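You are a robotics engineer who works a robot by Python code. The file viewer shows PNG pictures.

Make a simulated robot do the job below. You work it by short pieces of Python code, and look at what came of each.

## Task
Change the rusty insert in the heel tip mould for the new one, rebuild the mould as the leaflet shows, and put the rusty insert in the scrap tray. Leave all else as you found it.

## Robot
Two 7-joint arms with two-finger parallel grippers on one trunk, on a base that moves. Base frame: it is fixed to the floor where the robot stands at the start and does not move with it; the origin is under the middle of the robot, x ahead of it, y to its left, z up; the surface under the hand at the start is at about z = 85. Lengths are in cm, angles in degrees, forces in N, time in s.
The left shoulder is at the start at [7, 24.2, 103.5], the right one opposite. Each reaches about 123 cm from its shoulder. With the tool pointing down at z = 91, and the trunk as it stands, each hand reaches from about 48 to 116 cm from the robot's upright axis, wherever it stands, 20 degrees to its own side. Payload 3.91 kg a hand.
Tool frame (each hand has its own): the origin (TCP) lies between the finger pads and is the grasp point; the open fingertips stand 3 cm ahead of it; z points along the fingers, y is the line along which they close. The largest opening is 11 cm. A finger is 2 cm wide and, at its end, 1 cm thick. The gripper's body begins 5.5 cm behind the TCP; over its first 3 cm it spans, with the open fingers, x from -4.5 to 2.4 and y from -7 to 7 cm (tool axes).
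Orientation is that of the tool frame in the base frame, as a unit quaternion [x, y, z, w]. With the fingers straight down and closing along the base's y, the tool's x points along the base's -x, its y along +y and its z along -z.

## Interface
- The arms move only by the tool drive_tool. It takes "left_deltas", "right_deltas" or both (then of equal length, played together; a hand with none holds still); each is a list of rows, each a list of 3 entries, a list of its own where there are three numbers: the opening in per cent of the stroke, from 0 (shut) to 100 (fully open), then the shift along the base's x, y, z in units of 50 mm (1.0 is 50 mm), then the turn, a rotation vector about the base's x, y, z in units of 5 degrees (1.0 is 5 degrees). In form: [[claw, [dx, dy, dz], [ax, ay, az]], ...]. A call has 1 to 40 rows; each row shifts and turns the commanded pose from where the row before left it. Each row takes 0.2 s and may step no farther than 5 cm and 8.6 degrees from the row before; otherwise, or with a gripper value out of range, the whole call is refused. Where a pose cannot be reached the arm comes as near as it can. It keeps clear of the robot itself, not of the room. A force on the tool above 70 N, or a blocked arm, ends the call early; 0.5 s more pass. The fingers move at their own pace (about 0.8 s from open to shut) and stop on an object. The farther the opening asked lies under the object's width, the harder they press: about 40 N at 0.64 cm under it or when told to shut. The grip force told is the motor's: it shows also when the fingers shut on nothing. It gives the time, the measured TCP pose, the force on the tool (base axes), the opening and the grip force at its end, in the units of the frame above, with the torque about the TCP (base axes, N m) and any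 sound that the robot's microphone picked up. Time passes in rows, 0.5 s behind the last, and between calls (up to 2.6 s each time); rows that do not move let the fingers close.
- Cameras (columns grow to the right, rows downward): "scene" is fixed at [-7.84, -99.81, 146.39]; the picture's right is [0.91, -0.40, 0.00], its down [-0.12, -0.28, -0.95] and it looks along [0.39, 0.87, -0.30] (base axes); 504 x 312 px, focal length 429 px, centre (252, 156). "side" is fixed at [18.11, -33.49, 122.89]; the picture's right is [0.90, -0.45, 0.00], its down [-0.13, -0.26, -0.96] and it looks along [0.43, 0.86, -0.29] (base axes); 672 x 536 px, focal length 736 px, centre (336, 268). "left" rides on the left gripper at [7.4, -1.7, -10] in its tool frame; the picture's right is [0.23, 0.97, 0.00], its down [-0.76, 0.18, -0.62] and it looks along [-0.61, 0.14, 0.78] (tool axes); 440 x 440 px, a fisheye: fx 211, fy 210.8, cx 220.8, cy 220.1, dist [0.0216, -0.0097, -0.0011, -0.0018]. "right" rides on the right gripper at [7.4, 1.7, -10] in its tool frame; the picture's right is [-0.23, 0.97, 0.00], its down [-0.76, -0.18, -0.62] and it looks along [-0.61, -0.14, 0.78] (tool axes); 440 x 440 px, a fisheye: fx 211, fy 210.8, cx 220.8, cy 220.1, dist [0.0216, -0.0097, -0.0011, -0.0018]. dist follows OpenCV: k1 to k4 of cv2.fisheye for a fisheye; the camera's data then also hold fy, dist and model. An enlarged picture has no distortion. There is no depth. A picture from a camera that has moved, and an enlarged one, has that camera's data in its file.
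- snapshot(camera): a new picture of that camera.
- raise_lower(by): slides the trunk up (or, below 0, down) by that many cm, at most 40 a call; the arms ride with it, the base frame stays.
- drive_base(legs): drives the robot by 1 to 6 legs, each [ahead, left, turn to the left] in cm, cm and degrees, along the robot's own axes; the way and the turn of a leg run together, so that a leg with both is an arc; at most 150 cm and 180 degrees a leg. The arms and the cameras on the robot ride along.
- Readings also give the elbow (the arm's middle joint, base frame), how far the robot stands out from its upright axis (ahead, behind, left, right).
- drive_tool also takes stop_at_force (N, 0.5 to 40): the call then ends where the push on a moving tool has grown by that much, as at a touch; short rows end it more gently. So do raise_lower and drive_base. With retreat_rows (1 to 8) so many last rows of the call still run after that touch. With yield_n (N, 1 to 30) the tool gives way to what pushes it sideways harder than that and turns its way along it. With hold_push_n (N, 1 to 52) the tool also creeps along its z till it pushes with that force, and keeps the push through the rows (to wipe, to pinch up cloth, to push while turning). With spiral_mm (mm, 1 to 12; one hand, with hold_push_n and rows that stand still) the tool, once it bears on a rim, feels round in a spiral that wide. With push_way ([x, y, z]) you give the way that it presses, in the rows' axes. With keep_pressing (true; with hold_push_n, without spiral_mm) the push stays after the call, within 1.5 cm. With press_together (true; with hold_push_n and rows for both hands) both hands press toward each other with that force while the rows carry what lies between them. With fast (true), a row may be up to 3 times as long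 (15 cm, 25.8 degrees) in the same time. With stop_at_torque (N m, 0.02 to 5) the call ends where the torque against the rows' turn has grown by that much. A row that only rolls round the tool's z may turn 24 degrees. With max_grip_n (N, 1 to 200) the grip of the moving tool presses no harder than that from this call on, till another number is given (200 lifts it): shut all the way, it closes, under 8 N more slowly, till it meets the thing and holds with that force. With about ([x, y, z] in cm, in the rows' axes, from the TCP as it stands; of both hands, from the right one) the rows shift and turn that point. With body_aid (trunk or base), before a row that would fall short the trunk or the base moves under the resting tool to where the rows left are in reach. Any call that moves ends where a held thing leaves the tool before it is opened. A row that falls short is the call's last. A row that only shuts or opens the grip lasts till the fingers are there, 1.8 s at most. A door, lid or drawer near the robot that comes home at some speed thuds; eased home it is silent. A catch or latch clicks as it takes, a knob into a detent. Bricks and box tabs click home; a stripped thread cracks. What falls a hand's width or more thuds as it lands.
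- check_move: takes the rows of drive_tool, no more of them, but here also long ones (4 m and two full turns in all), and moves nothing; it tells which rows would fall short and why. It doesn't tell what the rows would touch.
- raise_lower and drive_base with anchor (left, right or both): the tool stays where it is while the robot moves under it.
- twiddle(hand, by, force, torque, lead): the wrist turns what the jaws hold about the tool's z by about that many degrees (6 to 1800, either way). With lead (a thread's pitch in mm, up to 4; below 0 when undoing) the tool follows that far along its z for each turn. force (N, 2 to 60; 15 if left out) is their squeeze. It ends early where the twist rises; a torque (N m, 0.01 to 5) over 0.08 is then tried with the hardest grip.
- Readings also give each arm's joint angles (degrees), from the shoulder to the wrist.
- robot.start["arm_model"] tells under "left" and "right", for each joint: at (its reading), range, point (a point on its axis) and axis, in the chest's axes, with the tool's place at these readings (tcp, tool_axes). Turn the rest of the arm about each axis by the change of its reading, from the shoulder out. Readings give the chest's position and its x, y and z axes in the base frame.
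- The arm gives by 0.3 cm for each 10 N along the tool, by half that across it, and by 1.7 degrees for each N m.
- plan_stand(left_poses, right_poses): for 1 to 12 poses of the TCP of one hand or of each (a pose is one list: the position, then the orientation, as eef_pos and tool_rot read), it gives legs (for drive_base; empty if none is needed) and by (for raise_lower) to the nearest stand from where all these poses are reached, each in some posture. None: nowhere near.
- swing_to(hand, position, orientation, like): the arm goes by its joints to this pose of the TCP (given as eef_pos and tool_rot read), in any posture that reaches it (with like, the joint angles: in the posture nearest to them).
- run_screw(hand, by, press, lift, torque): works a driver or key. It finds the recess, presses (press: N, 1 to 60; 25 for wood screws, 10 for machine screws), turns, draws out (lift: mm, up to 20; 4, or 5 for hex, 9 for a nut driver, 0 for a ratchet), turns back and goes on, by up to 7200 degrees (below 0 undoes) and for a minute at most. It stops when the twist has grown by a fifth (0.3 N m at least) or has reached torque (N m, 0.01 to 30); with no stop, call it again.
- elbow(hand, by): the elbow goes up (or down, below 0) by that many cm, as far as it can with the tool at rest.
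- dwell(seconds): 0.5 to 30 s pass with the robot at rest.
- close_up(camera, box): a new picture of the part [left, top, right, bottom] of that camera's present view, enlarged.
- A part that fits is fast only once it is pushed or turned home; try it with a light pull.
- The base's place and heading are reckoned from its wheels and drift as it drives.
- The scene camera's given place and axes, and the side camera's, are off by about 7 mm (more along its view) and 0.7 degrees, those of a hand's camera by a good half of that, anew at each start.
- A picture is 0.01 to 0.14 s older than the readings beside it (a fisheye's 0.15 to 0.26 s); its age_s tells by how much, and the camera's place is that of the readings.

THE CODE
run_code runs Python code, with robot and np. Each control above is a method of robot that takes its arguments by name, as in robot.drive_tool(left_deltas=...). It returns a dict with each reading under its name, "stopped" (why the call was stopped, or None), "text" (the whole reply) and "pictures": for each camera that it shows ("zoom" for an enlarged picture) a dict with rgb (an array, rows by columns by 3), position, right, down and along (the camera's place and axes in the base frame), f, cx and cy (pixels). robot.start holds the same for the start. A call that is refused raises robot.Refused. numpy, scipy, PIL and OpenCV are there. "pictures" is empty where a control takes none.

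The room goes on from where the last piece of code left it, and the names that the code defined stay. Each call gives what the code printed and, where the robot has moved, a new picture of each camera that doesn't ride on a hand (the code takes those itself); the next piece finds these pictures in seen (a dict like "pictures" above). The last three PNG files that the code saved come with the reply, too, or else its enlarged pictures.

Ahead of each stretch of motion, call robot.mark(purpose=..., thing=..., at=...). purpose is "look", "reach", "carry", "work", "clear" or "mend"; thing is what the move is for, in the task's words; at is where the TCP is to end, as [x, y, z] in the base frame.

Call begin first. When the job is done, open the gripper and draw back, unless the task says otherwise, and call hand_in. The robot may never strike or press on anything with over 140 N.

Request:
begin()

```text
The code runs in /workdir/runs/start0.
time_s: 0.0
left_eef_pos: [43.51, 60.51, 104.6]
left_tool_rot: [0.001, 1.0, -0.001, 0.001]
left_wrist_force: [-0.2, -0.4, -0.7]
left_ft_torque: [-0.02, -0.01, 0.0]
left_width: 11.01
left_grip_force: 0.1
left_joint angles: [-66.1, 80.2, 95.7, 125.3, 104.2, -115.6, 28.5]
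left_elbow: [1.74, 78.01, 101.8]
right_eef_pos: [63.24, 10.85, 106.95]
right_tool_rot: [-0.001, 1.0, -0.001, -0.001]
right_wrist_force: [-0.3, 0.3, -0.1]
right_ft_torque: [0.0, 0.0, 0.0]
right_width: 11.01
right_grip_force: 0.0
right_joint angles: [90.3, 15.2, -64.5, 105.2, -82.9, 114.3, -88.4]
right_elbow: [60.06, -35.13, 105.57]
trunk travel left (down, up): [-48.0, 46.0]
robot x, y, heading: [0.07, 0.27, 0.0]
stands out: [70.5, 27.0, 86.6, 42.9]
chest position: [0.68, 0.47, 103.43]
chest axes: [[1.0, 0.0, -0.007], [0.0, 1.0, -0.0045], [0.007, 0.0045, 1.0]]
at 0 s; pictures: scene, side
```

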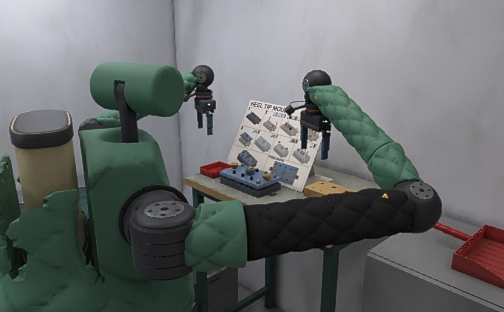

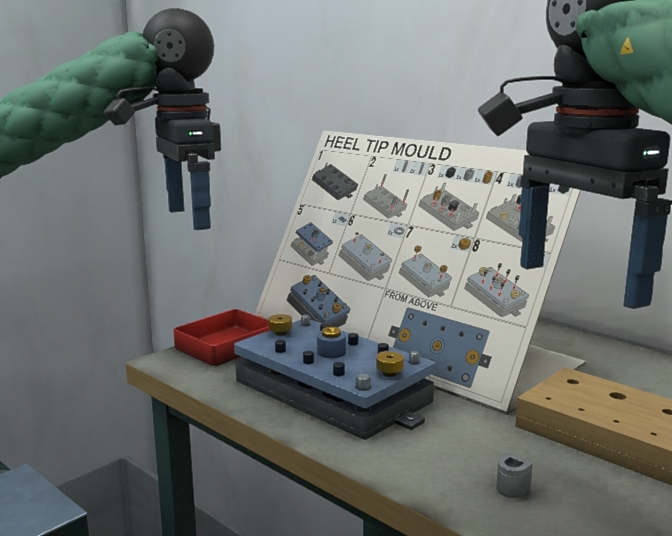

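```python
from PIL import Image
import json
def sv(p,name):
    Image.fromarray(np.asarray(p['rgb']).astype('uint8')).save(name)
def cu(cam,box,name):
    r=robot.close_up(camera=cam,box=box)
    p=r['pictures']['zoom']; sv(p,name); return p
print({k:v for k,v in robot.start.items() if k not in('pictures',)})
a=cu('side',[300,125,450,255],'a.png')
b=cu('side',[410,140,570,280],'b.png')
c=cu('side',[270,200,420,330],'c.png')
print(a['rgb'].shape, {k:v for k,v in a.items() if k!='rgb'})
```

```text
{'stopped': None, 'text': 'time_s: 0.0\nleft_eef_pos: [43.51, 60.51, 104.6]\nleft_tool_rot: [0.001, 1.0, -0.001, 0.001]\nleft_wrist_force: [-0.2, -0.4, -0.7]\nleft_ft_torque: [-0.02, -0.01, 0.0]\nleft_width: 11.01\nleft_grip_force: 0.1\nleft_joint angles: [-66.1, 80.2, 95.7, 125.3, 104.2, -115.6, 28.5]\nleft_elbow: [1.74, 78.01, 101.8]\nright_eef_pos: [63.24, 10.85, 106.95]\nright_tool_rot: [-0.001, 1.0, -0.001, -0.001]\nright_wrist_force: [-0.3, 0.3, -0.1]\nright_ft_torque: [0.0, 0.0, 0.0]\nright_width: 11.01\nright_grip_force: 0.0\nright_joint angles: [90.3, 15.2, -64.5, 105.2, -82.9, 114.3, -88.4]\nright_elbow: [60.06, -35.13, 105.57]\ntrunk travel left (down, up): [-48.0, 46.0]\nrobot x, y, heading: [0.07, 0.27, 0.0]\nstands out: [70.5, 27.0, 86.6, 42.9]\nchest position: [0.68, 0.47, 103.43]\nchest axes: [[1.0, 0.0, -0.007], [0.0, 1.0, -0.0045], [0.007, 0.0045, 1.0]]', 'time_s': 0.0, 'left_eef_pos': [43.51, 60.51, 104.6], 'left_tool_rot': [0.001, 1.0, -0.001, 0.001], 'left_wrist_force': [-0.2, -0.4, -0.7], 'left_ft_torque': [-0.02, -0.01, 0.0], 'left_width': 11.01, 'left_grip_force': 0.1, 'left_joint angles': [-66.1, 80.2, 95.7, 125.3, 104.2, -115.6, 28.5], 'left_elbow': [1.74, 78.01, 101.8], 'right_eef_pos': [63.24, 10.85, 106.95], 'right_tool_rot': [-0.001, 1.0, -0.001, -0.001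], 'right_wrist_force': [-0.3, 0.3, -0.1], 'right_ft_torque': [0.0, 0.0, 0.0], 'right_width': 11.01, 'right_grip_force': 0.0, 'right_joint angles': [90.3, 15.2, -64.5, 105.2, -82.9, 114.3, -88.4], 'right_elbow': [60.06, -35.13, 105.57], 'trunk travel left (down, up)': [-48.0, 46.0], 'robot x, y, heading': [0.07, 0.27, 0.0], 'stands out': [70.5, 27.0, 86.6, 42.9], 'chest position': [0.68, 0.47, 103.43], 'chest axes': [[1.0, 0.0, -0.007], [0.0, 1.0, -0.0045], [0.007, 0.0045, 1.0]], 'arm_model': {'left': {'at': [-66.05, 80.2, 95.65, 125.32, 104.16, -115.64, 28.5], 'range': [[-66.0, 170.0], [-23.0, 147.0], [-147.0, 147.0], [2.0, 144.0], [-164.0, 164.0], [-115.0, 115.0], [-172.0, 172.0]], 'point': [[6.27, 15.12, 0.19], [6.27, 23.78, 0.23], [3.76, 39.77, -0.84], [1.05, 77.71, -1.49], [14.96, 74.13, 6.43], [41.62, 59.41, 21.42], [41.71, 59.45, 15.92]], 'axis': [[0.0, -1.0, -0.0045], [0.4123, 0.0041, -0.911], [0.1551, -0.9857, 0.0657], [0.4987, 0.0207, -0.8665], [-0.7855, 0.4335, -0.4417], [-0.4773, -0.8786, -0.0134], [-0.0153, -0.007, 0.9999]], 'slides': [False, False, False, False, False, False, False], 'tcp': [41.91, 59.55, 2.43], 'tool_axes': [[-0.9999, 0.0004, -0.0153], [0.0003, 1.0, 0.007], [0.0153, 0.007, -0.9999]]}, 'right': {'at': [90.31, 15.16, -64.52, 105.2, -82.93, 114.34, -88.43], 'range': [[-66.0, 170.0], [-23.0, 147.0], [-147.0, 147.0], [2.0, 144.0], [-164.0, 164.0], [-115.0, 115.0], [-172.0, 172.0]], 'point': [[6.27, -16.06, 0.05], [6.27, -24.72, 0.01], [21.93, -28.96, 0.18], [59.32, -35.64, 2.22], [62.52, -21.23, 9.37], [61.48, 9.58, 23.59], [61.56, 9.62, 18.09]], 'axis': [[0.0, -1.0, -0.0045], [0.0125, 0.0045, -0.9999], [0.9651, -0.2615, 0.0109], [-0.1238, -0.4193, 0.8994], [-0.0305, 0.9075, 0.4189], [-0.9995, -0.0274, -0.0134], [0.0132, 0.0078, -0.9999]], 'slides':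 [False, False, False, False, False, False, False], 'tcp': [61.74, 9.73, 4.6], 'tool_axes': [[-0.9999, 0.0001, -0.0132], [-0.0001, 1.0, 0.0078], [0.0132, 0.0078, -0.9999]]}}}
(536, 672, 3) {'position': array([ 18.11, -33.49, 122.89]), 'right': array([ 0.895 , -0.4461,  0.    ]), 'down': array([-0.1298, -0.2604, -0.9567]), 'along': array([ 0.4268,  0.8563, -0.2909]), 'f': 3035.9, 'cx': 175.2, 'cy': 589.6, 'age_s': 0.041}
at 0 s; pictures: a.png, b.png, c.png
```

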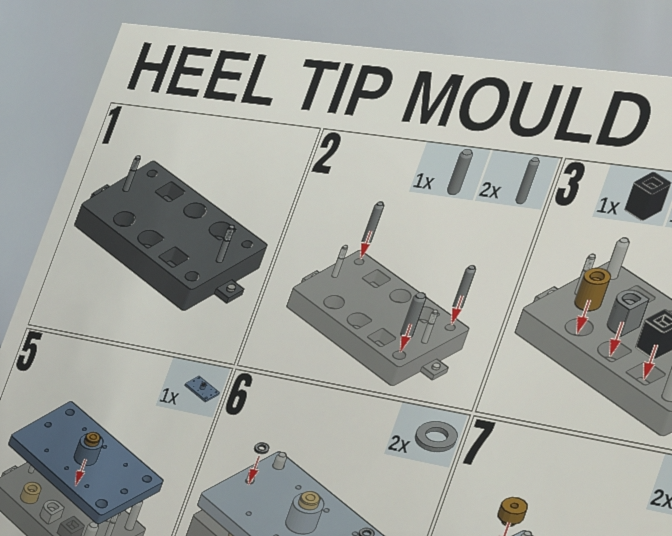

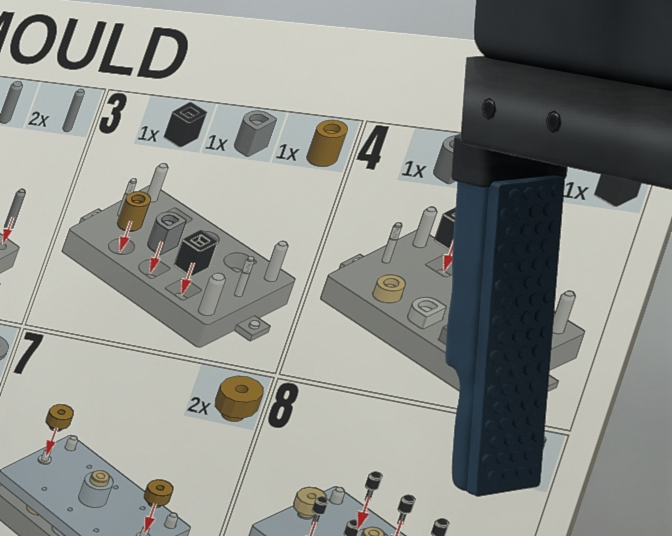

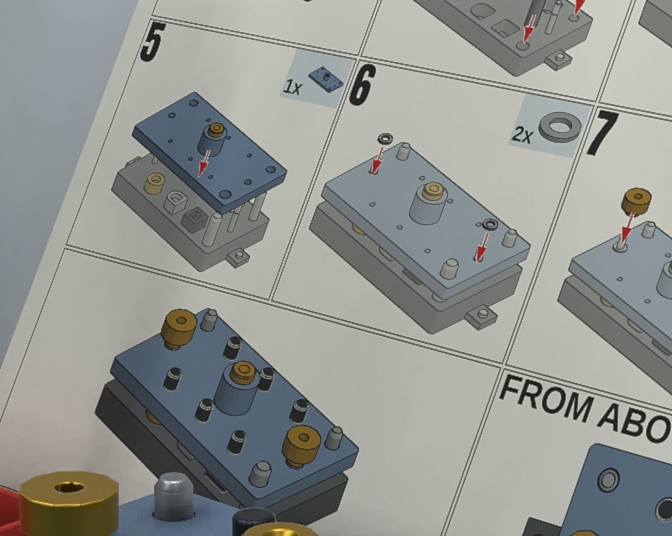

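```python
a=cu('side',[390,215,550,345],'a.png')
b=cu('side',[375,280,525,400],'b.png')
c=cu('side',[225,290,445,450],'c.png')
```

```text
at 0 s; pictures: a.png, b.png, c.png
```

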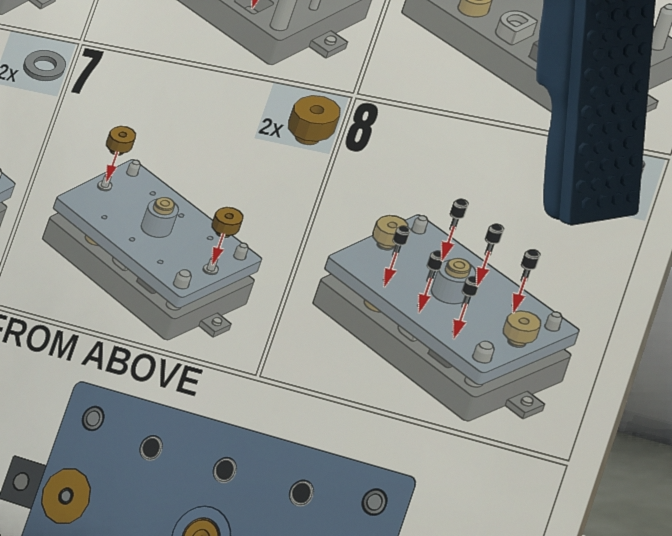

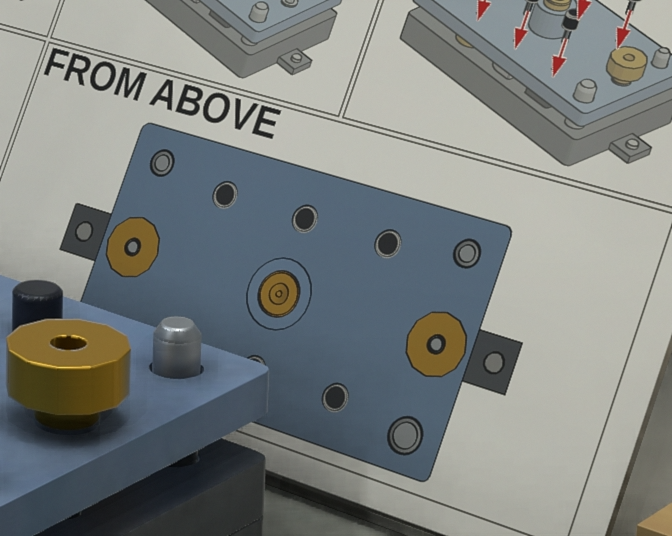

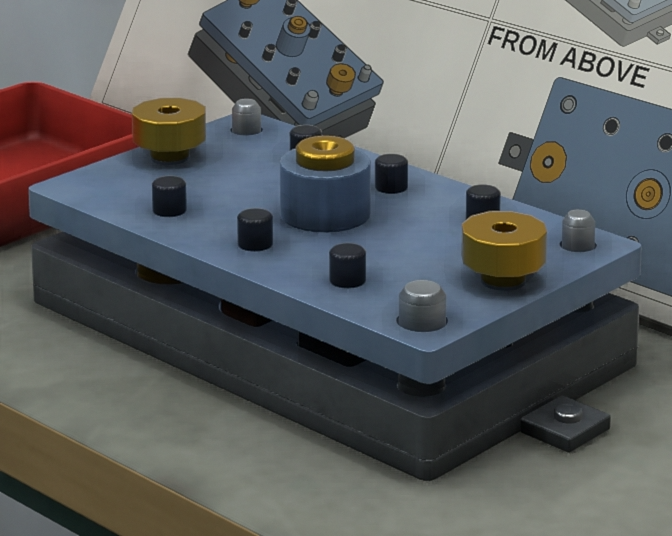

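```python
a=cu('side',[470,355,672,516],'a.png')
for h in('left','right'):
    p=robot.snapshot(camera=h)['pictures'][h]; sv(p,h+'.png'); print({k:v for k,v in p.items() if k!='rgb'})
```

```text
{'position': array([ 35.88,  58.69, 114.77]), 'right': array([-0.2276,  0.9737, -0.0015]), 'down': array([0.7606, 0.1788, 0.6242]), 'along': array([ 0.6081,  0.1409, -0.7813]), 'f': 211.0, 'cx': 220.8, 'cy': 220.1, 'fy': 210.8, 'dist': array([ 0.0216, -0.0097, -0.0011, -0.0018]), 'model': 'fisheye', 'age_s': 0.235}
{'position': array([ 56.04,  12.46, 116.91]), 'right': array([ 0.2268,  0.9739, -0.0021]), 'down': array([ 0.7619, -0.1761,  0.6233]), 'along': array([ 0.6066, -0.1429, -0.782 ]), 'f': 211.0, 'cx': 220.8, 'cy': 220.1, 'fy': 210.8, 'dist': array([ 0.0216, -0.0097, -0.0011, -0.0018]), 'model': 'fisheye', 'age_s': 0.181}
at 0 s; pictures: a.png, left.png, right.png
```

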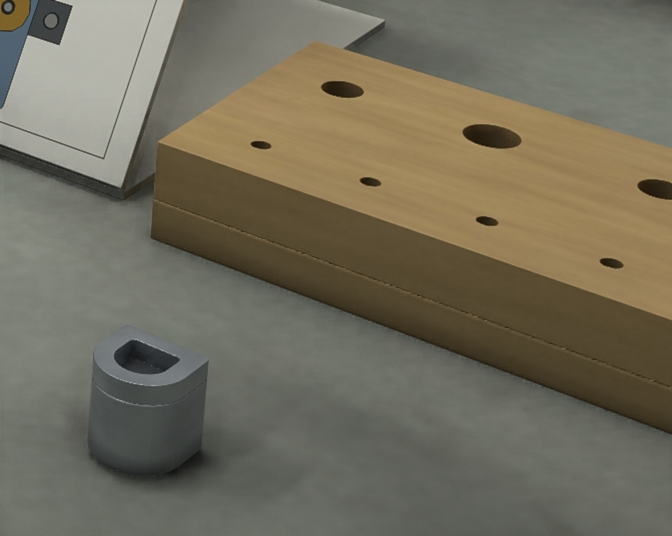

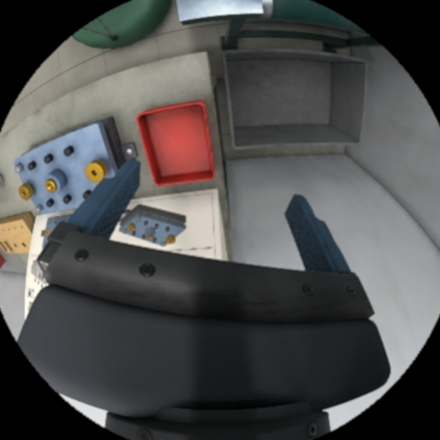

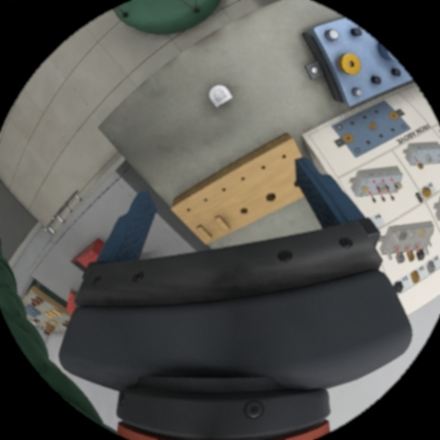

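```python
pr1=cu('right',[160,125,320,265],'a.png')
pr2=cu('right',[295,10,420,125],'b.png')
pl1=cu('left',[5,105,150,225],'c.png')
for p in (pr1,pr2,pl1): print(p['rgb'].shape,{k:v for k,v in p.items() if k!='rgb'})
```

```text
(440, 440, 3) {'position': array([ 56.04,  12.46, 116.91]), 'right': array([ 0.2268,  0.9739, -0.0021]), 'down': array([ 0.7619, -0.1761,  0.6233]), 'along': array([ 0.6066, -0.1429, -0.782 ]), 'f': 510.4, 'cx': 161.8, 'cy': 293.8, 'age_s': 0.181}
(440, 440, 3) {'position': array([ 56.04,  12.46, 116.91]), 'right': array([ 0.2268,  0.9739, -0.0021]), 'down': array([ 0.7619, -0.1761,  0.6233]), 'along': array([ 0.6066, -0.1429, -0.782 ]), 'f': 251.2, 'cx': -98.9, 'cy': 538.5, 'age_s': 0.181}
(440, 440, 3) {'position': array([ 35.88,  58.69, 114.77]), 'right': array([-0.2276,  0.9737, -0.0015]), 'down': array([0.7606, 0.1788, 0.6242]), 'along': array([ 0.6081,  0.1409, -0.7813]), 'f': 201.8, 'cx': 432.4, 'cy': 432.4, 'age_s': 0.235}
at 0 s; pictures: a.png, b.png, c.png
```

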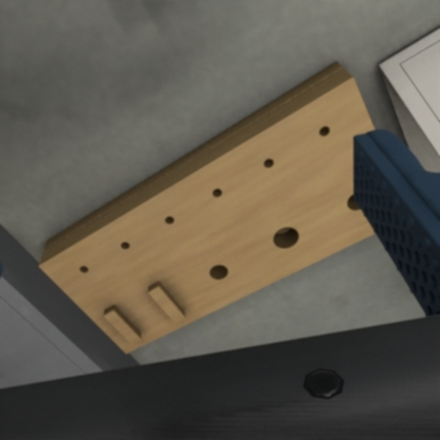

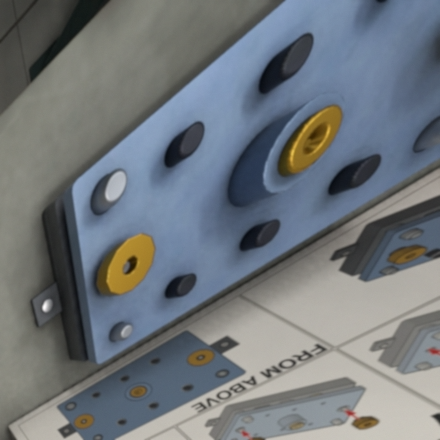

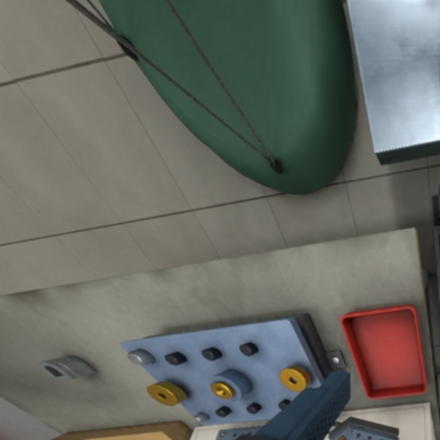

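```python
a=cu('scene',[180,90,380,214],'a.png')
b=cu('right',[330,120,440,290],'b.png')
c=cu('scene',[280,100,330,150],'c.png')
```

```text
at 0 s; pictures: a.png, b.png, c.png
```

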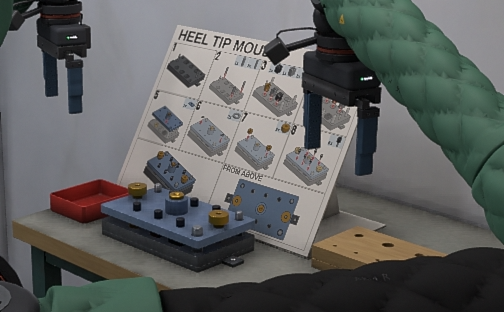

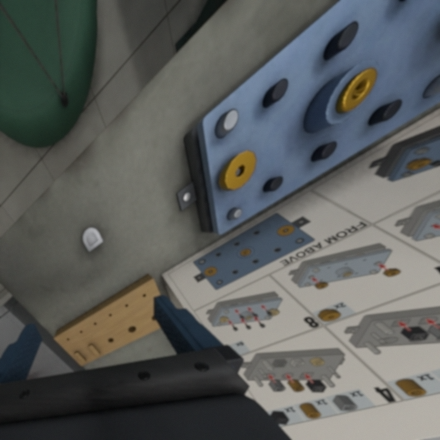

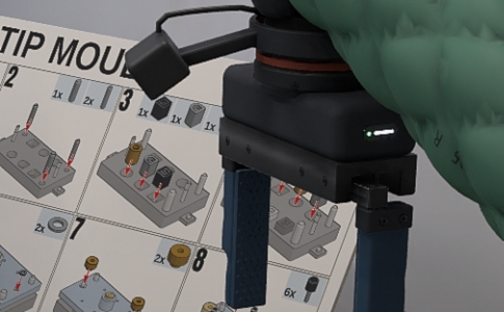

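```python
a=cu('side',[350,340,430,404],'a.png')
b=cu('side',[255,305,335,369],'b.png')
c=cu('right',[185,205,245,255],'c.png')
```

```text
at 0 s; pictures: a.png, b.png, c.png
```

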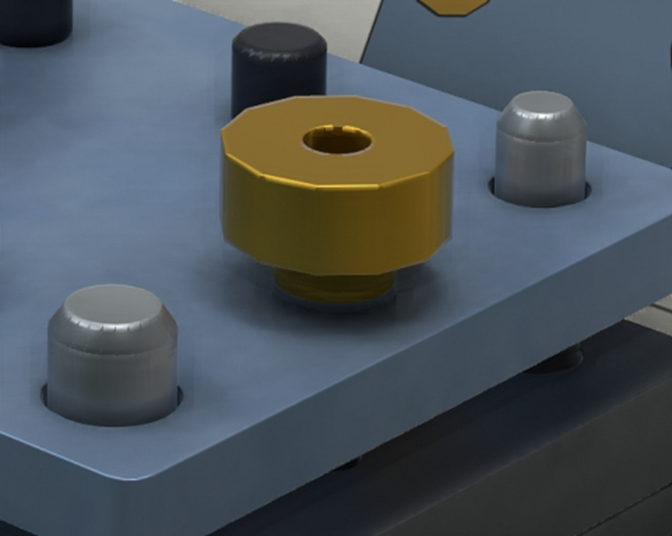

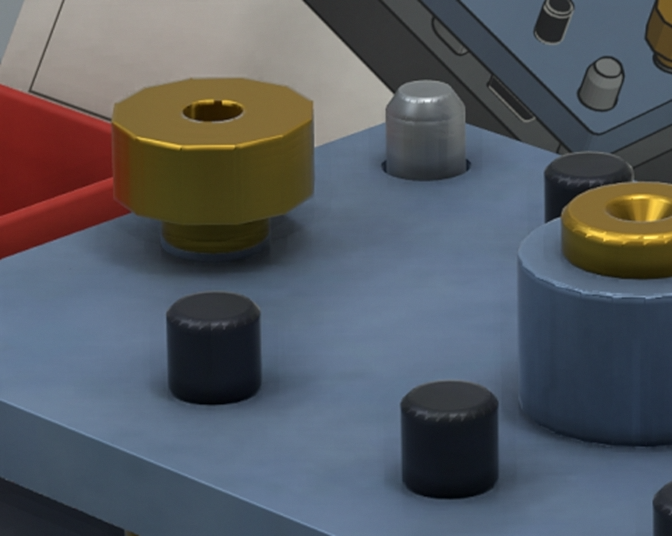

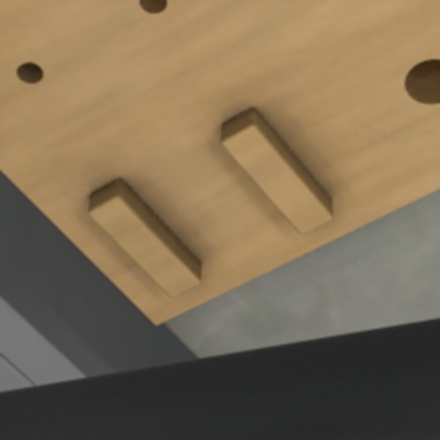

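```python
a=cu('side',[305,150,415,230],'a.png')
b=cu('side',[412,160,512,240],'b.png')
c=cu('side',[335,215,435,295],'c.png')
```

```text
at 0 s; pictures: a.png, b.png, c.png
```

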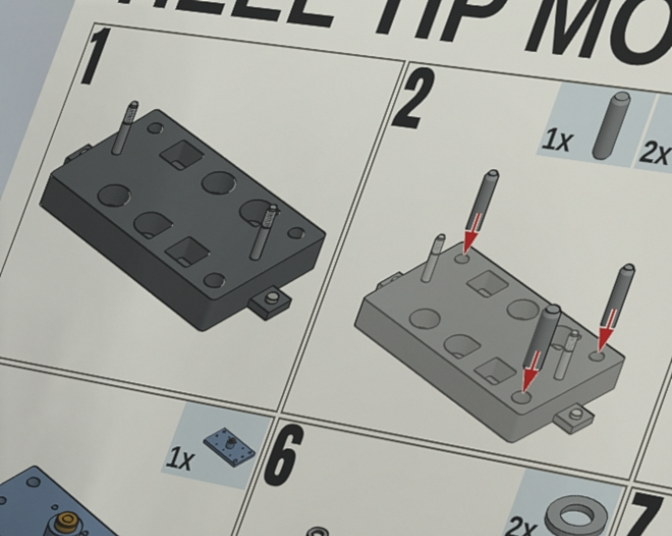

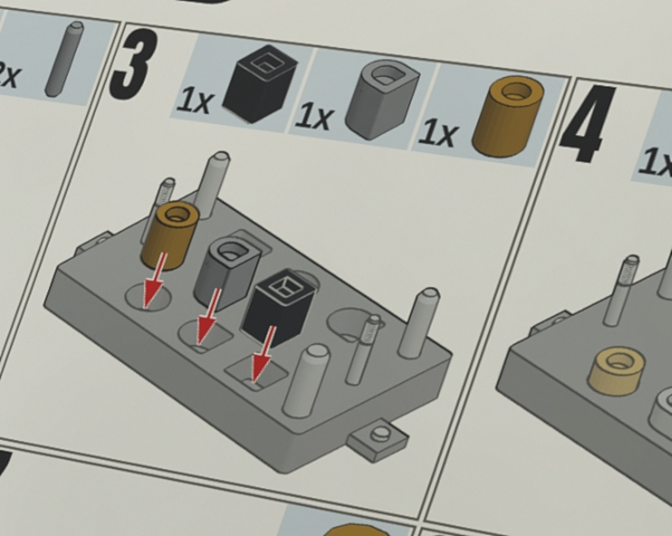

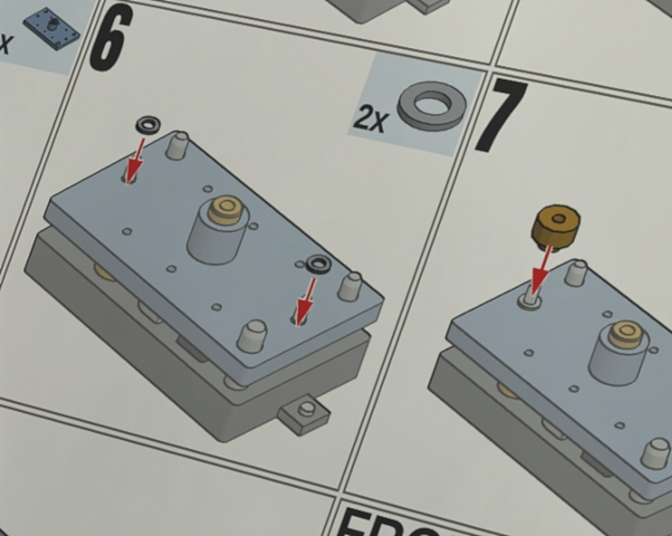

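```python
import cv2
from scipy.spatial.transform import Rotation as Rot
from scipy.optimize import least_squares
np.set_printoptions(precision=3,suppress=True,linewidth=160)
def ray(p,u,v):
    if p.get('model')=='fisheye':
        K=np.array([[p['f'],0,p['cx']],[0,p['fy'],p['cy']],[0,0,1.]])
        xd=(u-p['cx'])/p['f']; yd=(v-p['cy'])/p['fy']; td=np.hypot(xd,yd); t=td; k=p['dist']
        for _ in range(20): t=td/(1+k[0]*t**2+k[1]*t**4+k[2]*t**6+k[3]*t**8)
        d=np.array([np.sin(t)*xd/max(td,1e-9),np.sin(t)*yd/max(td,1e-9),np.cos(t)])
    else:
        d=np.array([(u-p['cx'])/p['f'],(v-p['cy'])/p['f'],1.])
    w=d[0]*np.array(p['right'])+d[1]*np.array(p['down'])+d[2]*np.array(p['along'])
    return np.array(p['position'],float),w/np.linalg.norm(w)
def proj(p,X):
    X=np.atleast_2d(X)-np.array(p['position'])
    c=np.stack([X@np.array(p['right']),X@np.array(p['down']),X@np.array(p['along'])],1)
    if p.get('model')=='fisheye':
        r=np.hypot(c[:,0],c[:,1]); t=np.arctan2(r,c[:,2]); k=p['dist']
        td=t*(1+k[0]*t**2+k[1]*t**4+k[2]*t**6+k[3]*t**8)
        o=np.stack([p['cx']+p['f']*td*c[:,0]/r,p['cy']+p['fy']*td*c[:,1]/r],1)
    else:
        o=np.stack([p['cx']+p['f']*c[:,0]/c[:,2],p['cy']+p['f']*c[:,1]/c[:,2]],1)
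    return o if len(o)>1 else o[0]
def tri(obs):
    A=np.zeros((3,3));b=np.zeros(3);R=[]
    for p,u,v in obs:
        o,d=ray(p,u,v);M=np.eye(3)-np.outer(d,d);A+=M;b+=M@o;R.append((o,M))
    X=np.linalg.solve(A,b)
    return X,[round(float(np.linalg.norm(M@(X-o))),2) for o,M in R]
def onz(p,u,v,z):
    o,d=ray(p,u,v); return o+d*(z-o[2])/d[2]
S0=robot.snapshot(camera='side')['pictures']['side']
L0=robot.snapshot(camera='left')['pictures']['left']
R0=robot.snapshot(camera='right')['pictures']['right']
C0=robot.snapshot(camera='scene')['pictures']['scene']
sm=cu('side',[225,290,445,450],'a.png')
sr=cu('side',[470,355,672,516],'b.png')
print('nutR',tri([(sm,504,227),(pr2,130,264),(pl1,163,393)]))
print('nutL',tri([(sm,168,109),(pl1,293,379)]))
print('sprue',tri([(sm,325,147),(pr2,315,140),(pl1,222,390)]))
print('big guide',tri([(sm,422,289),(pr2,115,186),(pl1,137,356)]))
print('small guide R',tri([(sm,578,214),(pr2,125,330)]))
print('pin fr',tri([(sm,347,251),(pr2,192,136),(pl1,173,357)]))
print('pin fm',tri([(sm,255,216),(pr2,297,53),(pl1,209,353)]))
print('pin fl',tri([(sm,169,183),(pl1,247,348)]))
print('pin br',tri([(sm,483,191),(pr2,185,283)]))
print('pin bm',tri([(sm,391,160),(pr2,266,231)]))
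print('pin bl',tri([(sm,305,130),(pr2,364,169)]))
print('tab screw',tri([(sm,568,408),(pr2,47,305)]))
print('h1',tri([(sr,261,145),(pr1,324,131)]))
print('h2',tri([(sr,370,182),(pr1,268.5,163)]))
print('h3',tri([(sr,487,221),(pr1,217,192.5)]))
print('h4',tri([(sr,611,263),(pr1,169.5,220)]))
print('H2',tri([(sr,492,136),(pr1,286,237)]))
print('ins',tri([(sr,149,356),(R0,220,96)]))
```

```text
nutR (array([55.464, 28.345, 91.556]), [0.37, 0.37, 0.26])
nutL (array([49.588, 44.415, 91.263]), [0.27, 0.27])
sprue (array([52.658, 36.433, 92.171]), [0.45, 0.31, 0.27])
big guide (array([51.468, 26.946, 90.595]), [0.33, 0.43, 0.31])
small guide R (array([59.693, 30.438, 90.04 ]), [0.02, 0.02])
pin fr (array([50.623, 30.873, 90.547]), [0.32, 0.36, 0.25])
pin fm (array([49.1  , 35.148, 90.496]), [0.34, 0.32, 0.22])
pin fl (array([47.423, 39.317, 90.32 ]), [0.16, 0.16])
pin br (array([57.736, 34.005, 89.983]), [0.04, 0.04])
pin bm (array([56.12 , 38.318, 89.958]), [0.03, 0.03])
pin bl (array([54.53 , 42.689, 89.947]), [0.02, 0.02])
tab screw (array([56.773, 26.208, 84.905]), [0.04, 0.04])
h1 (array([69.205, 19.154, 87.323]), [0.04, 0.04])
h2 (array([70.478, 15.763, 87.325]), [0.04, 0.04])
h3 (array([71.742, 12.348, 87.352]), [0.05, 0.05])
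h4 (array([73.017,  8.954, 87.359]), [0.04, 0.04])
H2 (array([76.171, 16.374, 87.302]), [0.08, 0.08])
ins (array([58.608, 11.672, 86.817]), [0.03, 0.03])
at 0 s; pictures: a.png, b.png
```

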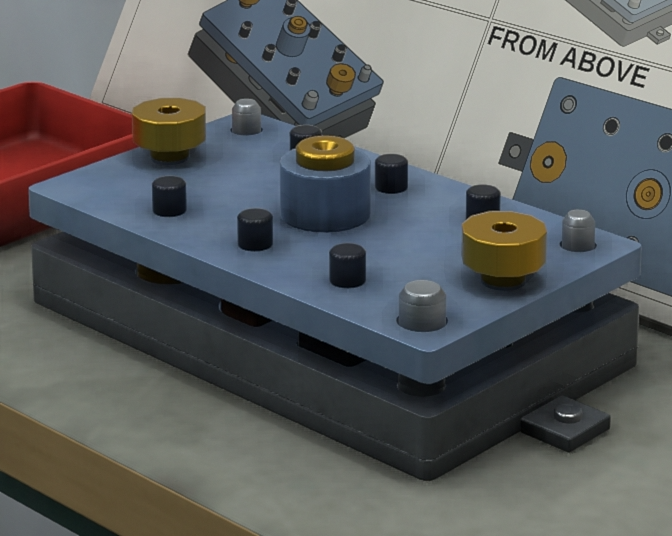

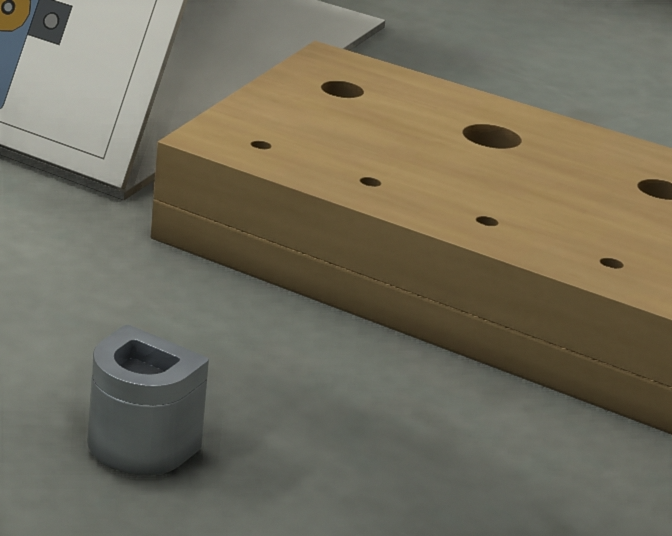

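```python
TH=np.radians(20.5); U=np.array([np.cos(TH),np.sin(TH),0]); V=np.array([-np.sin(TH),np.cos(TH),0]); Z=np.array([0,0,1.]); MC=np.array([52.6,36.5,0])
def W(u,v,z): return MC+u*U+v*V+z*Z
def uv(X): X=np.array(X)-MC; return np.array([X@U,X@V,X[2]])
def rect(p,z,u0,u1,v0,v1,s,grid=5):
    us=np.arange(u1,u0,-1/s); vs=np.arange(v1,v0,-1/s)
    uu,vv=np.meshgrid(us,vs,indexing='ij')
    X=MC+uu[...,None]*U+vv[...,None]*V+z*Z
    q=proj(p,X.reshape(-1,3)).reshape(uu.shape+(2,)).astype('float32')
    im=cv2.remap(np.asarray(p['rgb']).astype('uint8'),q[...,0],q[...,1],cv2.INTER_CUBIC)
    if grid:
        for g in np.arange(np.ceil(u0/grid)*grid,u1,grid):
            y=int(round((u1-g)*s)); cv2.line(im,(0,y),(8,y),(255,255,0),1); cv2.putText(im,'%g'%g,(9,y+4),0,0.35,(255,255,0),1)
            for h in np.arange(np.ceil(v0/grid)*grid,v1,grid): cv2.circle(im,(int(round((v1-h)*s)),y),1,(0,255,0),-1)
        for h in np.arange(np.ceil(v0/grid)*grid,v1,grid):
            x=int(round((v1-h)*s)); cv2.putText(im,'%g'%h,(x-6,10),0,0.35,(255,255,0),1)
    return im
Image.fromarray(rect(R0,84.0,-20,40,-55,20,10)).save('a.png')
Image.fromarray(rect(L0,84.0,-20,25,-35,40,10)).save('b.png')
Image.fromarray(rect(R0,87.33,3,25,-42,-15,25,1*2)).save('c.png')
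print('leaflet BR',uv(tri([(S0,507,412),(R0,303,135)])[0]))
print('leaflet TL',uv(tri([(S0,323,131),(C0,250,100)])[0]))
print('ins',uv([58.608,11.672,86.817]))
```

```text
leaflet BR [  9.197 -17.426  84.194]
leaflet TL [ 47.173  48.519 107.201]
ins [ -3.067 -25.36   86.817]
at 0 s; pictures: a.png, b.png, c.png
```

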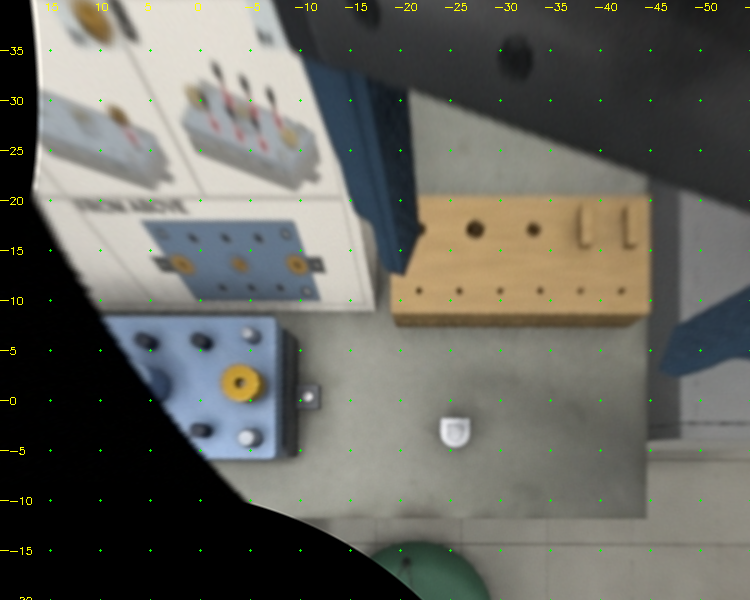

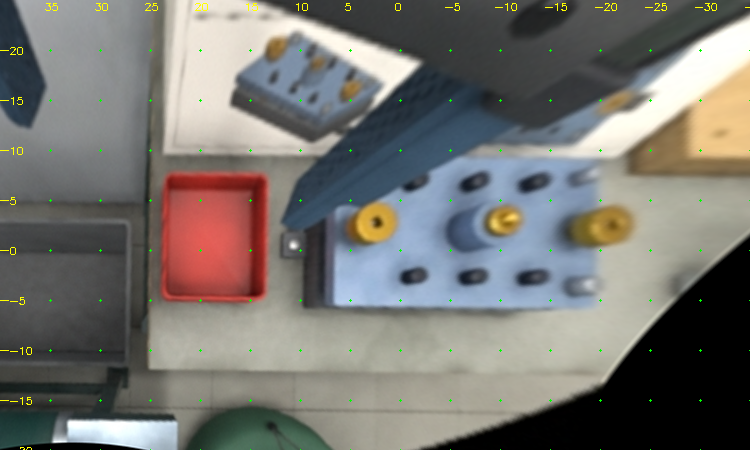

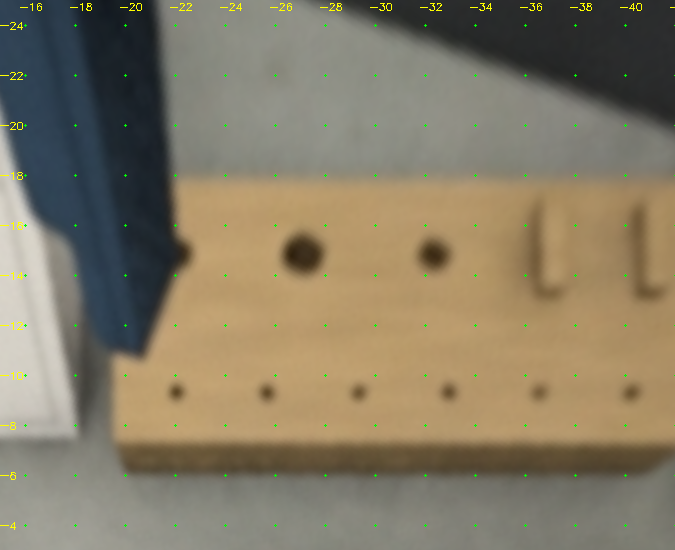

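```python
def onv(p,a,b,v):
    o,d=ray(p,a,b); t=(v-(o-MC)@V)/(d@V); return uv(o+d*t)
def onu(p,a,b,u):
    o,d=ray(p,a,b); t=(u-(o-MC)@U)/(d@U); return uv(o+d*t)
print('TL',onv(S0,323,131,23.6)); print('R edge',onv(S0,571,210,-17.4),onv(S0,535,330,-17.4))
def draw(p,pts,name,sc=1,col=(255,0,0)):
    im=np.asarray(p['rgb']).astype('uint8').copy()
    if sc!=1: im=cv2.resize(im,None,fx=sc,fy=sc,interpolation=cv2.INTER_CUBIC)
    for q in np.atleast_2d(proj(p,np.array(pts))):
        x,y=(q+0.5)*sc-0.5
        if abs(x)<1e4 and abs(y)<1e4: cv2.circle(im,(int(round(x*16)),int(round(y*16))),24,col,-1,cv2.LINE_AA,4)
    Image.fromarray(im).save(name)
st=robot.start
def T(r,h): return np.array(r[h+'_eef_pos']),Rot.from_quat(r[h+'_tool_rot'])
def tips(r,h):
    p,R=T(r,h); w=r[h+'_width']/2
    return np.array([p+R.apply([x,s*(w+y),3]) for s in(-1,1) for x in(-1,1) for y in(0,1)])
a=cu('side',[510,230,670,330],'a.png'); draw(a,tips(st,'right'),'a.png')
b=cu('side',[150,170,240,240],'b.png'); draw(b,tips(st,'left'),'b.png')
c=cu('right',[110,120,340,260],'c.png'); draw(c,tips(st,'right'),'c.png',2)
```

```text
TL [ 22.979  23.6   110.502]
R edge [ 20.688 -17.4   105.006] [ 14.484 -17.4    92.309]
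at 0 s; pictures: a.png, b.png, c.png
```

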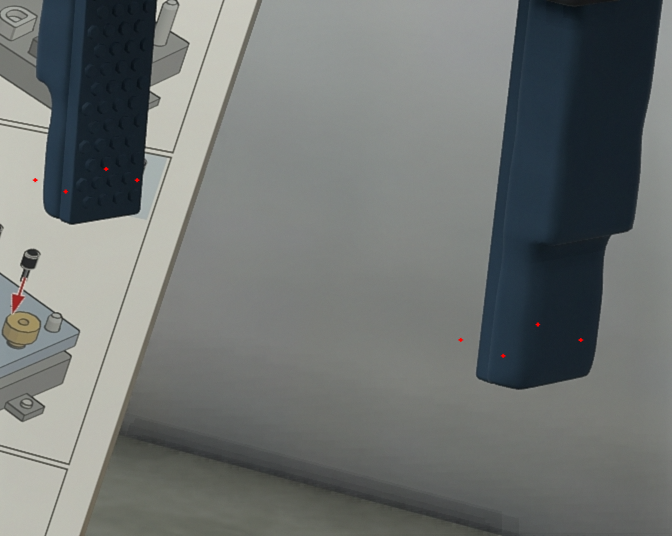

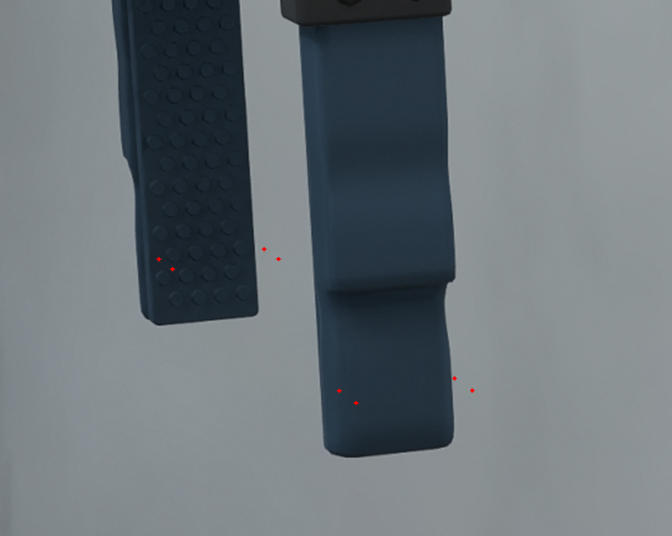

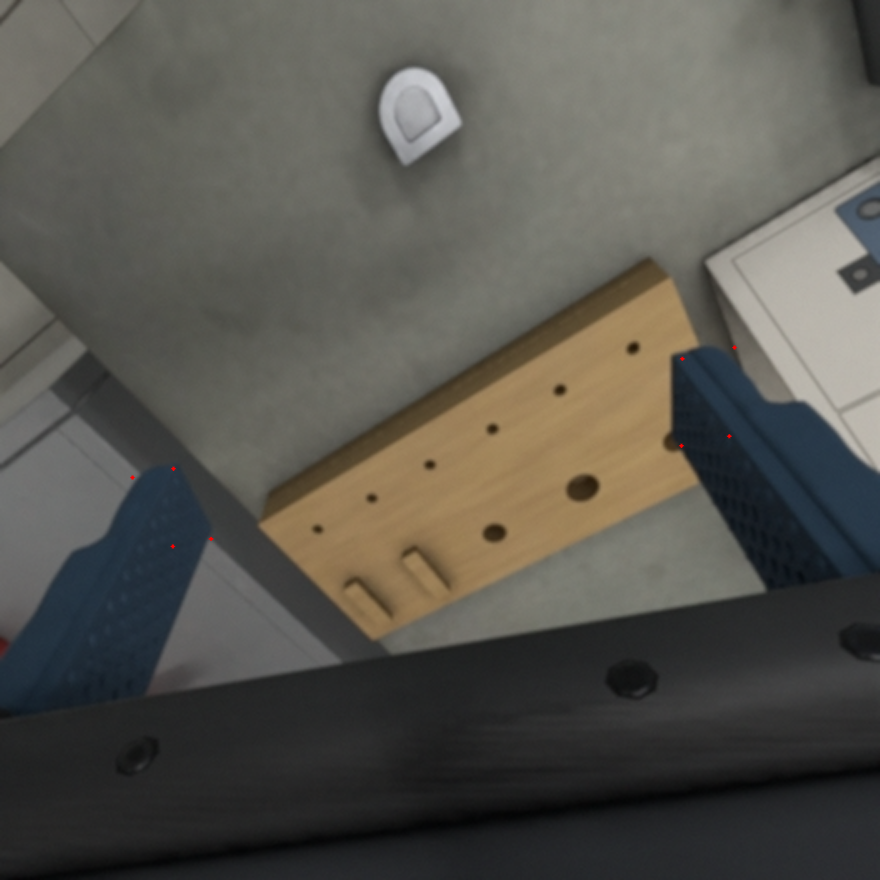

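```python
CAL={c:np.zeros(6) for c in('side','scene','left','right')}
def corr(p,cam=None,d=None):
    cam=cam or p['cam']; d=CAL[cam] if d is None else d
    n=p.get('nom') or {k:np.array(p[k],float) for k in('position','right','down','along')}
    Rn=np.stack([n['right'],n['down'],n['along']],1)
    uu,_,vt=np.linalg.svd(Rn); Rn=uu@vt
    R=Rn@Rot.from_rotvec(np.radians(d[3:])).as_matrix()
    q=dict(p); q.update(nom=n,cam=cam,position=n['position']+Rn@d[:3],right=R[:,0],down=R[:,1],along=R[:,2]); return q
OBS=[] # (pic, name or fixed xyz, u, v, sigma_px)
def light(p,cam):
    q=corr(p,cam); q=dict(q); q.pop('rgb',None); return q
def add(p,cam,items,sig=2.0):
    q=light(p,cam)
    for n,u,v in items: OBS.append((q,n,u,v,sig))
def tp(r,h,x,s,y=0):
    p,R=T(r,h); return p+R.apply([x,s*(r[h+'_width']/2+y),3])
add(a,'side',[(tp(st,'right',1,1),71,224),(tp(st,'right',-1,1),141,214),(tp(st,'right',1,-1),477,380)],3)
add(b,'side',[(tp(st,'left',1,1),156,326),(tp(st,'left',-1,1),259,316)],3)
add(c,'right',[(tp(st,'right',1,1),(672)/2,(356)/2),(tp(st,'right',-1,1),672/2,433/2),(tp(st,'right',1,-1),177/2,465/2),(tp(st,'right',-1,-1),212/2,531/2)],2)
add(sm,'side',[('nutR',504,227),('nutL',168,109),('sprue',325,147),('gF',422,289),('gR',578,214),('gL',246,103),('fr',347,251),('fm',255,216),('fl',169,183),('br',483,191),('bm',391,160),('bl',305,130),('tab',568,408)],1.5)
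add(pr2,'right',[('nutR',130,264),('sprue',315,140),('gF',115,186),('gR',125,330),('fr',192,136),('fm',297,53),('br',185,283),('bm',266,231),('bl',364,169),('tab',47,305)],2)
add(pl1,'left',[('nutR',163,393),('nutL',293,379),('sprue',222,390),('gF',137,356),('fr',173,357),('fm',209,353),('fl',247,348)],2)
add(sr,'side',[('h1',261,145),('h2',370,182),('h3',487,221),('h4',611,263),('H2',492,136)],1)
add(pr1,'right',[('h1',324,131),('h2',268.5,163),('h3',217,192.5),('h4',169.5,220),('H2',286,237)],1)
d=cu('left',[90,130,340,280],'a.png'); draw(d,tips(st,'left'),'a.png',2)
e=cu('scene',[295,125,335,165],'b.png'); draw(e,tips(st,'right'),'b.png',1)
f=cu('scene',[215,150,295,200],'c.png')
```

```text
at 0 s; pictures: a.png, b.png, c.png
```

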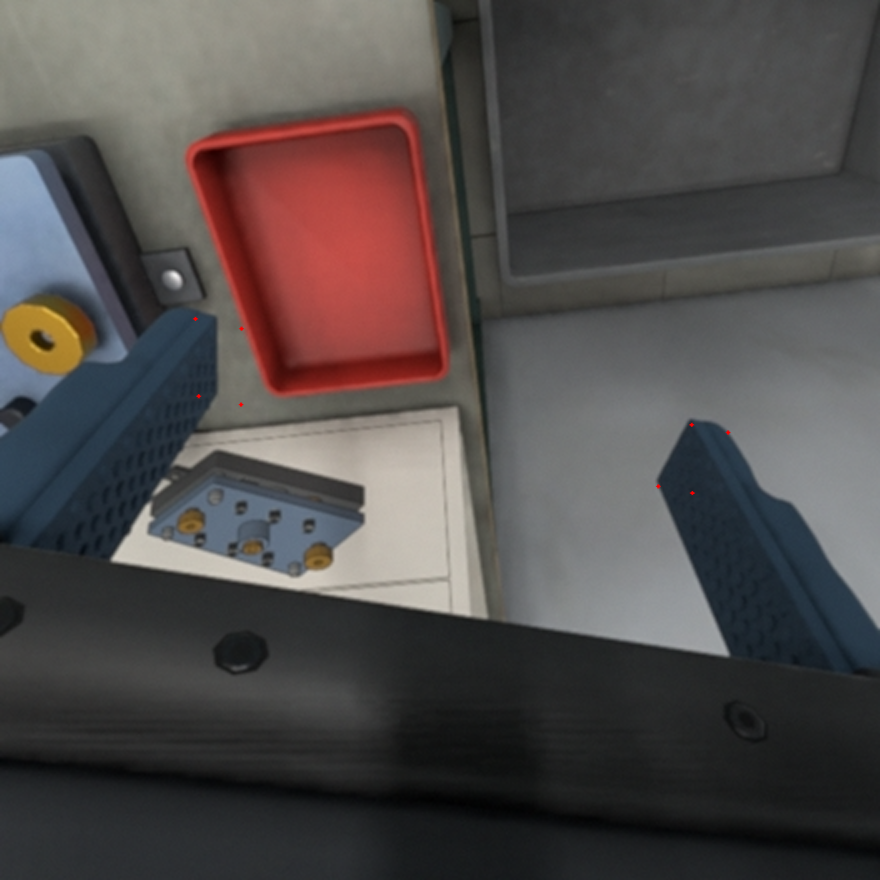

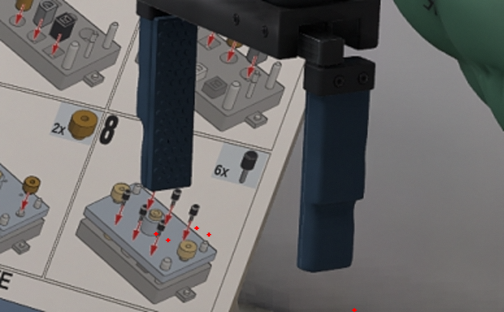

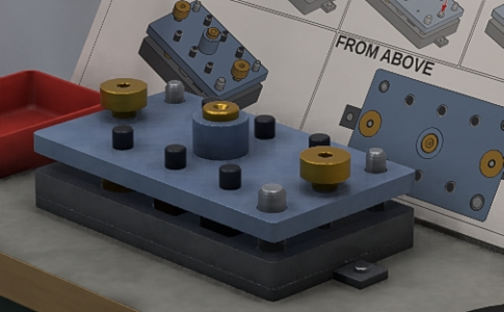

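```python
add(d,'left',[(tp(st,'left',1,-1),218/2,316/2),(tp(st,'left',-1,-1),216/2,395/2),(tp(st,'left',1,1),692/2,419/2),(tp(st,'left',-1,1),657/2,481/2),('nutL',41.5/2,337/2)],2)
add(e,'scene',[(tp(st,'right',1,1),152,190),(tp(st,'right',-1,1),191,186),(tp(st,'right',1,-1),297,266)],3)
add(f,'scene',[('nutR',324,153),('nutL',123,83),('sprue',221,105),('gF',272,188),('gR',376,151),('gL',174,82),('fr',230,167),('fm',175,148),('fl',122,129),('br',319,136),('bm',264,118),('tab',361,267)],1.5)
PTS={}
def BA(extra=None,loss='soft_l1',show=True):
    names=sorted({o[1] for o in OBS if isinstance(o[1],str)})
    for n in names:
        if n not in PTS:
            ob=[(corr(o[0]),o[2],o[3]) for o in OBS if isinstance(o[1],str) and o[1]==n]
            PTS[n]=tri(ob)[0] if len(ob)>1 else onz(*ob[0],89)
    cams=list(CAL)
    pr={'side':[.5,.5,.8,.5,.5,.5],'scene':[.5,.5,.8,.5,.5,.5],'left':[.3,.3,.4,.3,.3,.3],'right':[.3,.3,.4,.3,.3,.3]}
    x0=np.concatenate([CAL[c] for c in cams]+[PTS[n] for n in names])
    def res(x,det=False):
        D={c:x[6*i:6*i+6] for i,c in enumerate(cams)}; P={n:x[24+3*i:27+3*i] for i,n in enumerate(names)}
        cache={};r=[]
        for p,n,u,v,s in OBS:
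            if id(p) not in cache: cache[id(p)]=corr(p,d=D[p['cam']])
            r.append((proj(cache[id(p)],P[n] if isinstance(n,str) else n)-[u,v])/s)
        if det: return r
        r+=[D[c]/pr[c] for c in cams]
        r+=[(P[n]-PTS[n])/20 for n in names]
        def same(l,s=0.01):
            l=[n for n in l if n in P]
            if len(l)>1:
                z=np.array([P[n][2] for n in l]); r.append((z-z.mean())/s)
        same(['fr','fm','fl','br','bm','bl']); same(['h1','h2','h3','h4','h5','h6','H1','H2','H3']); same(['gF','gR','gL'],0.03); same(['nutR','nutL'],0.05)
        if extra: r.append(np.array(extra(P,D)))
        return np.concatenate(r)
    s=least_squares(res,x0,loss=loss)
    for i,c in enumerate(cams): CAL[c]=s.x[6*i:6*i+6]
    for i,n in enumerate(names): PTS[n]=s.x[24+3*i:27+3*i]
    C=np.sqrt(np.diag(np.linalg.pinv(s.jac.T@s.jac)))
    if show:
        for i,c in enumerate(cams): print(c,CAL[c],'+-',C[6*i:6*i+6])
        for i,n in enumerate(names): print(n,PTS[n],uv(PTS[n]),'+-',C[24+3*i:27+3*i])
    rr=res(s.x,True); print('rms',np.sqrt(np.mean(np.square(rr))))
    for o,r in zip(OBS,rr):
        if np.linalg.norm(r)>2.5: print('big',o[0]['cam'],o[1],r)
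BA()
```

```text
side [-0.185 -0.793  0.598  0.073  0.169  0.479] +- [0.277 0.294 0.219 0.204 0.175 0.179]
scene [-0.034  0.367  0.966 -0.637  0.335  0.318] +- [0.433 0.532 0.601 0.196 0.158 0.244]
left [ 0.247  0.058  0.663 -0.073 -0.012 -0.266] +- [0.088 0.09  0.126 0.286 0.242 0.219]
right [-0.024  0.204 -0.472 -0.006  0.196  0.486] +- [0.089 0.083 0.098 0.222 0.232 0.202]
H2 [75.844 16.457 88.183] [ 14.753 -26.914  88.183] +- [0.151 0.097 0.129]
bl [54.6   42.702 90.923] [ 4.045  5.109 90.923] +- [0.114 0.194 0.08 ]
bm [56.137 38.329 90.922] [ 3.954  0.475 90.922] +- [0.109 0.169 0.08 ]
br [57.728 34.06  90.923] [ 3.949 -4.082 90.923] +- [0.111 0.156 0.08 ]
fl [47.698 40.224 90.922] [-3.287  5.205 90.922] +- [0.09  0.167 0.079]
fm [49.259 35.904 90.922] [-3.338  0.611 90.922] +- [0.082 0.147 0.079]
fr [50.825 31.628 90.923] [-3.369 -3.942 90.923] +- [0.086 0.137 0.079]
gF [51.668 27.683 90.928] [-3.96  -7.932 90.928] +- [0.09  0.144 0.095]
gL [53.792 46.621 90.929] [ 4.661  9.063 90.929] +- [0.138 0.268 0.102]
gR [59.666 30.547 90.93 ] [ 4.534 -8.05  90.93 ] +- [0.128 0.18  0.1  ]
h1 [68.996 19.3   88.184] [  9.334 -21.852  88.184] +- [0.113 0.092 0.128]
h2 [70.223 15.925 88.184] [  9.301 -25.443  88.184] +- [0.116 0.086 0.128]
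h3 [71.47  12.543 88.184] [  9.285 -29.048  88.184] +- [0.121 0.083 0.128]
h4 [72.699  9.172 88.184] [  9.256 -32.637  88.184] +- [0.125 0.083 0.128]
nutL [49.785 45.22  91.858] [ 0.417  9.154 91.858] +- [0.082 0.128 0.078]
nutR [55.649 29.084 91.852] [ 0.259 -8.014 91.852] +- [0.096 0.137 0.086]
sprue [52.801 37.245 92.511] [ 0.449  0.627 92.511] +- [0.092 0.166 0.098]
tab [56.723 26.4   85.823] [  0.325 -10.904  85.823] +- [0.154 0.234 0.179]
rms 0.3692709622667681
at 0 s; pictures: none, as the robot has not moved
```

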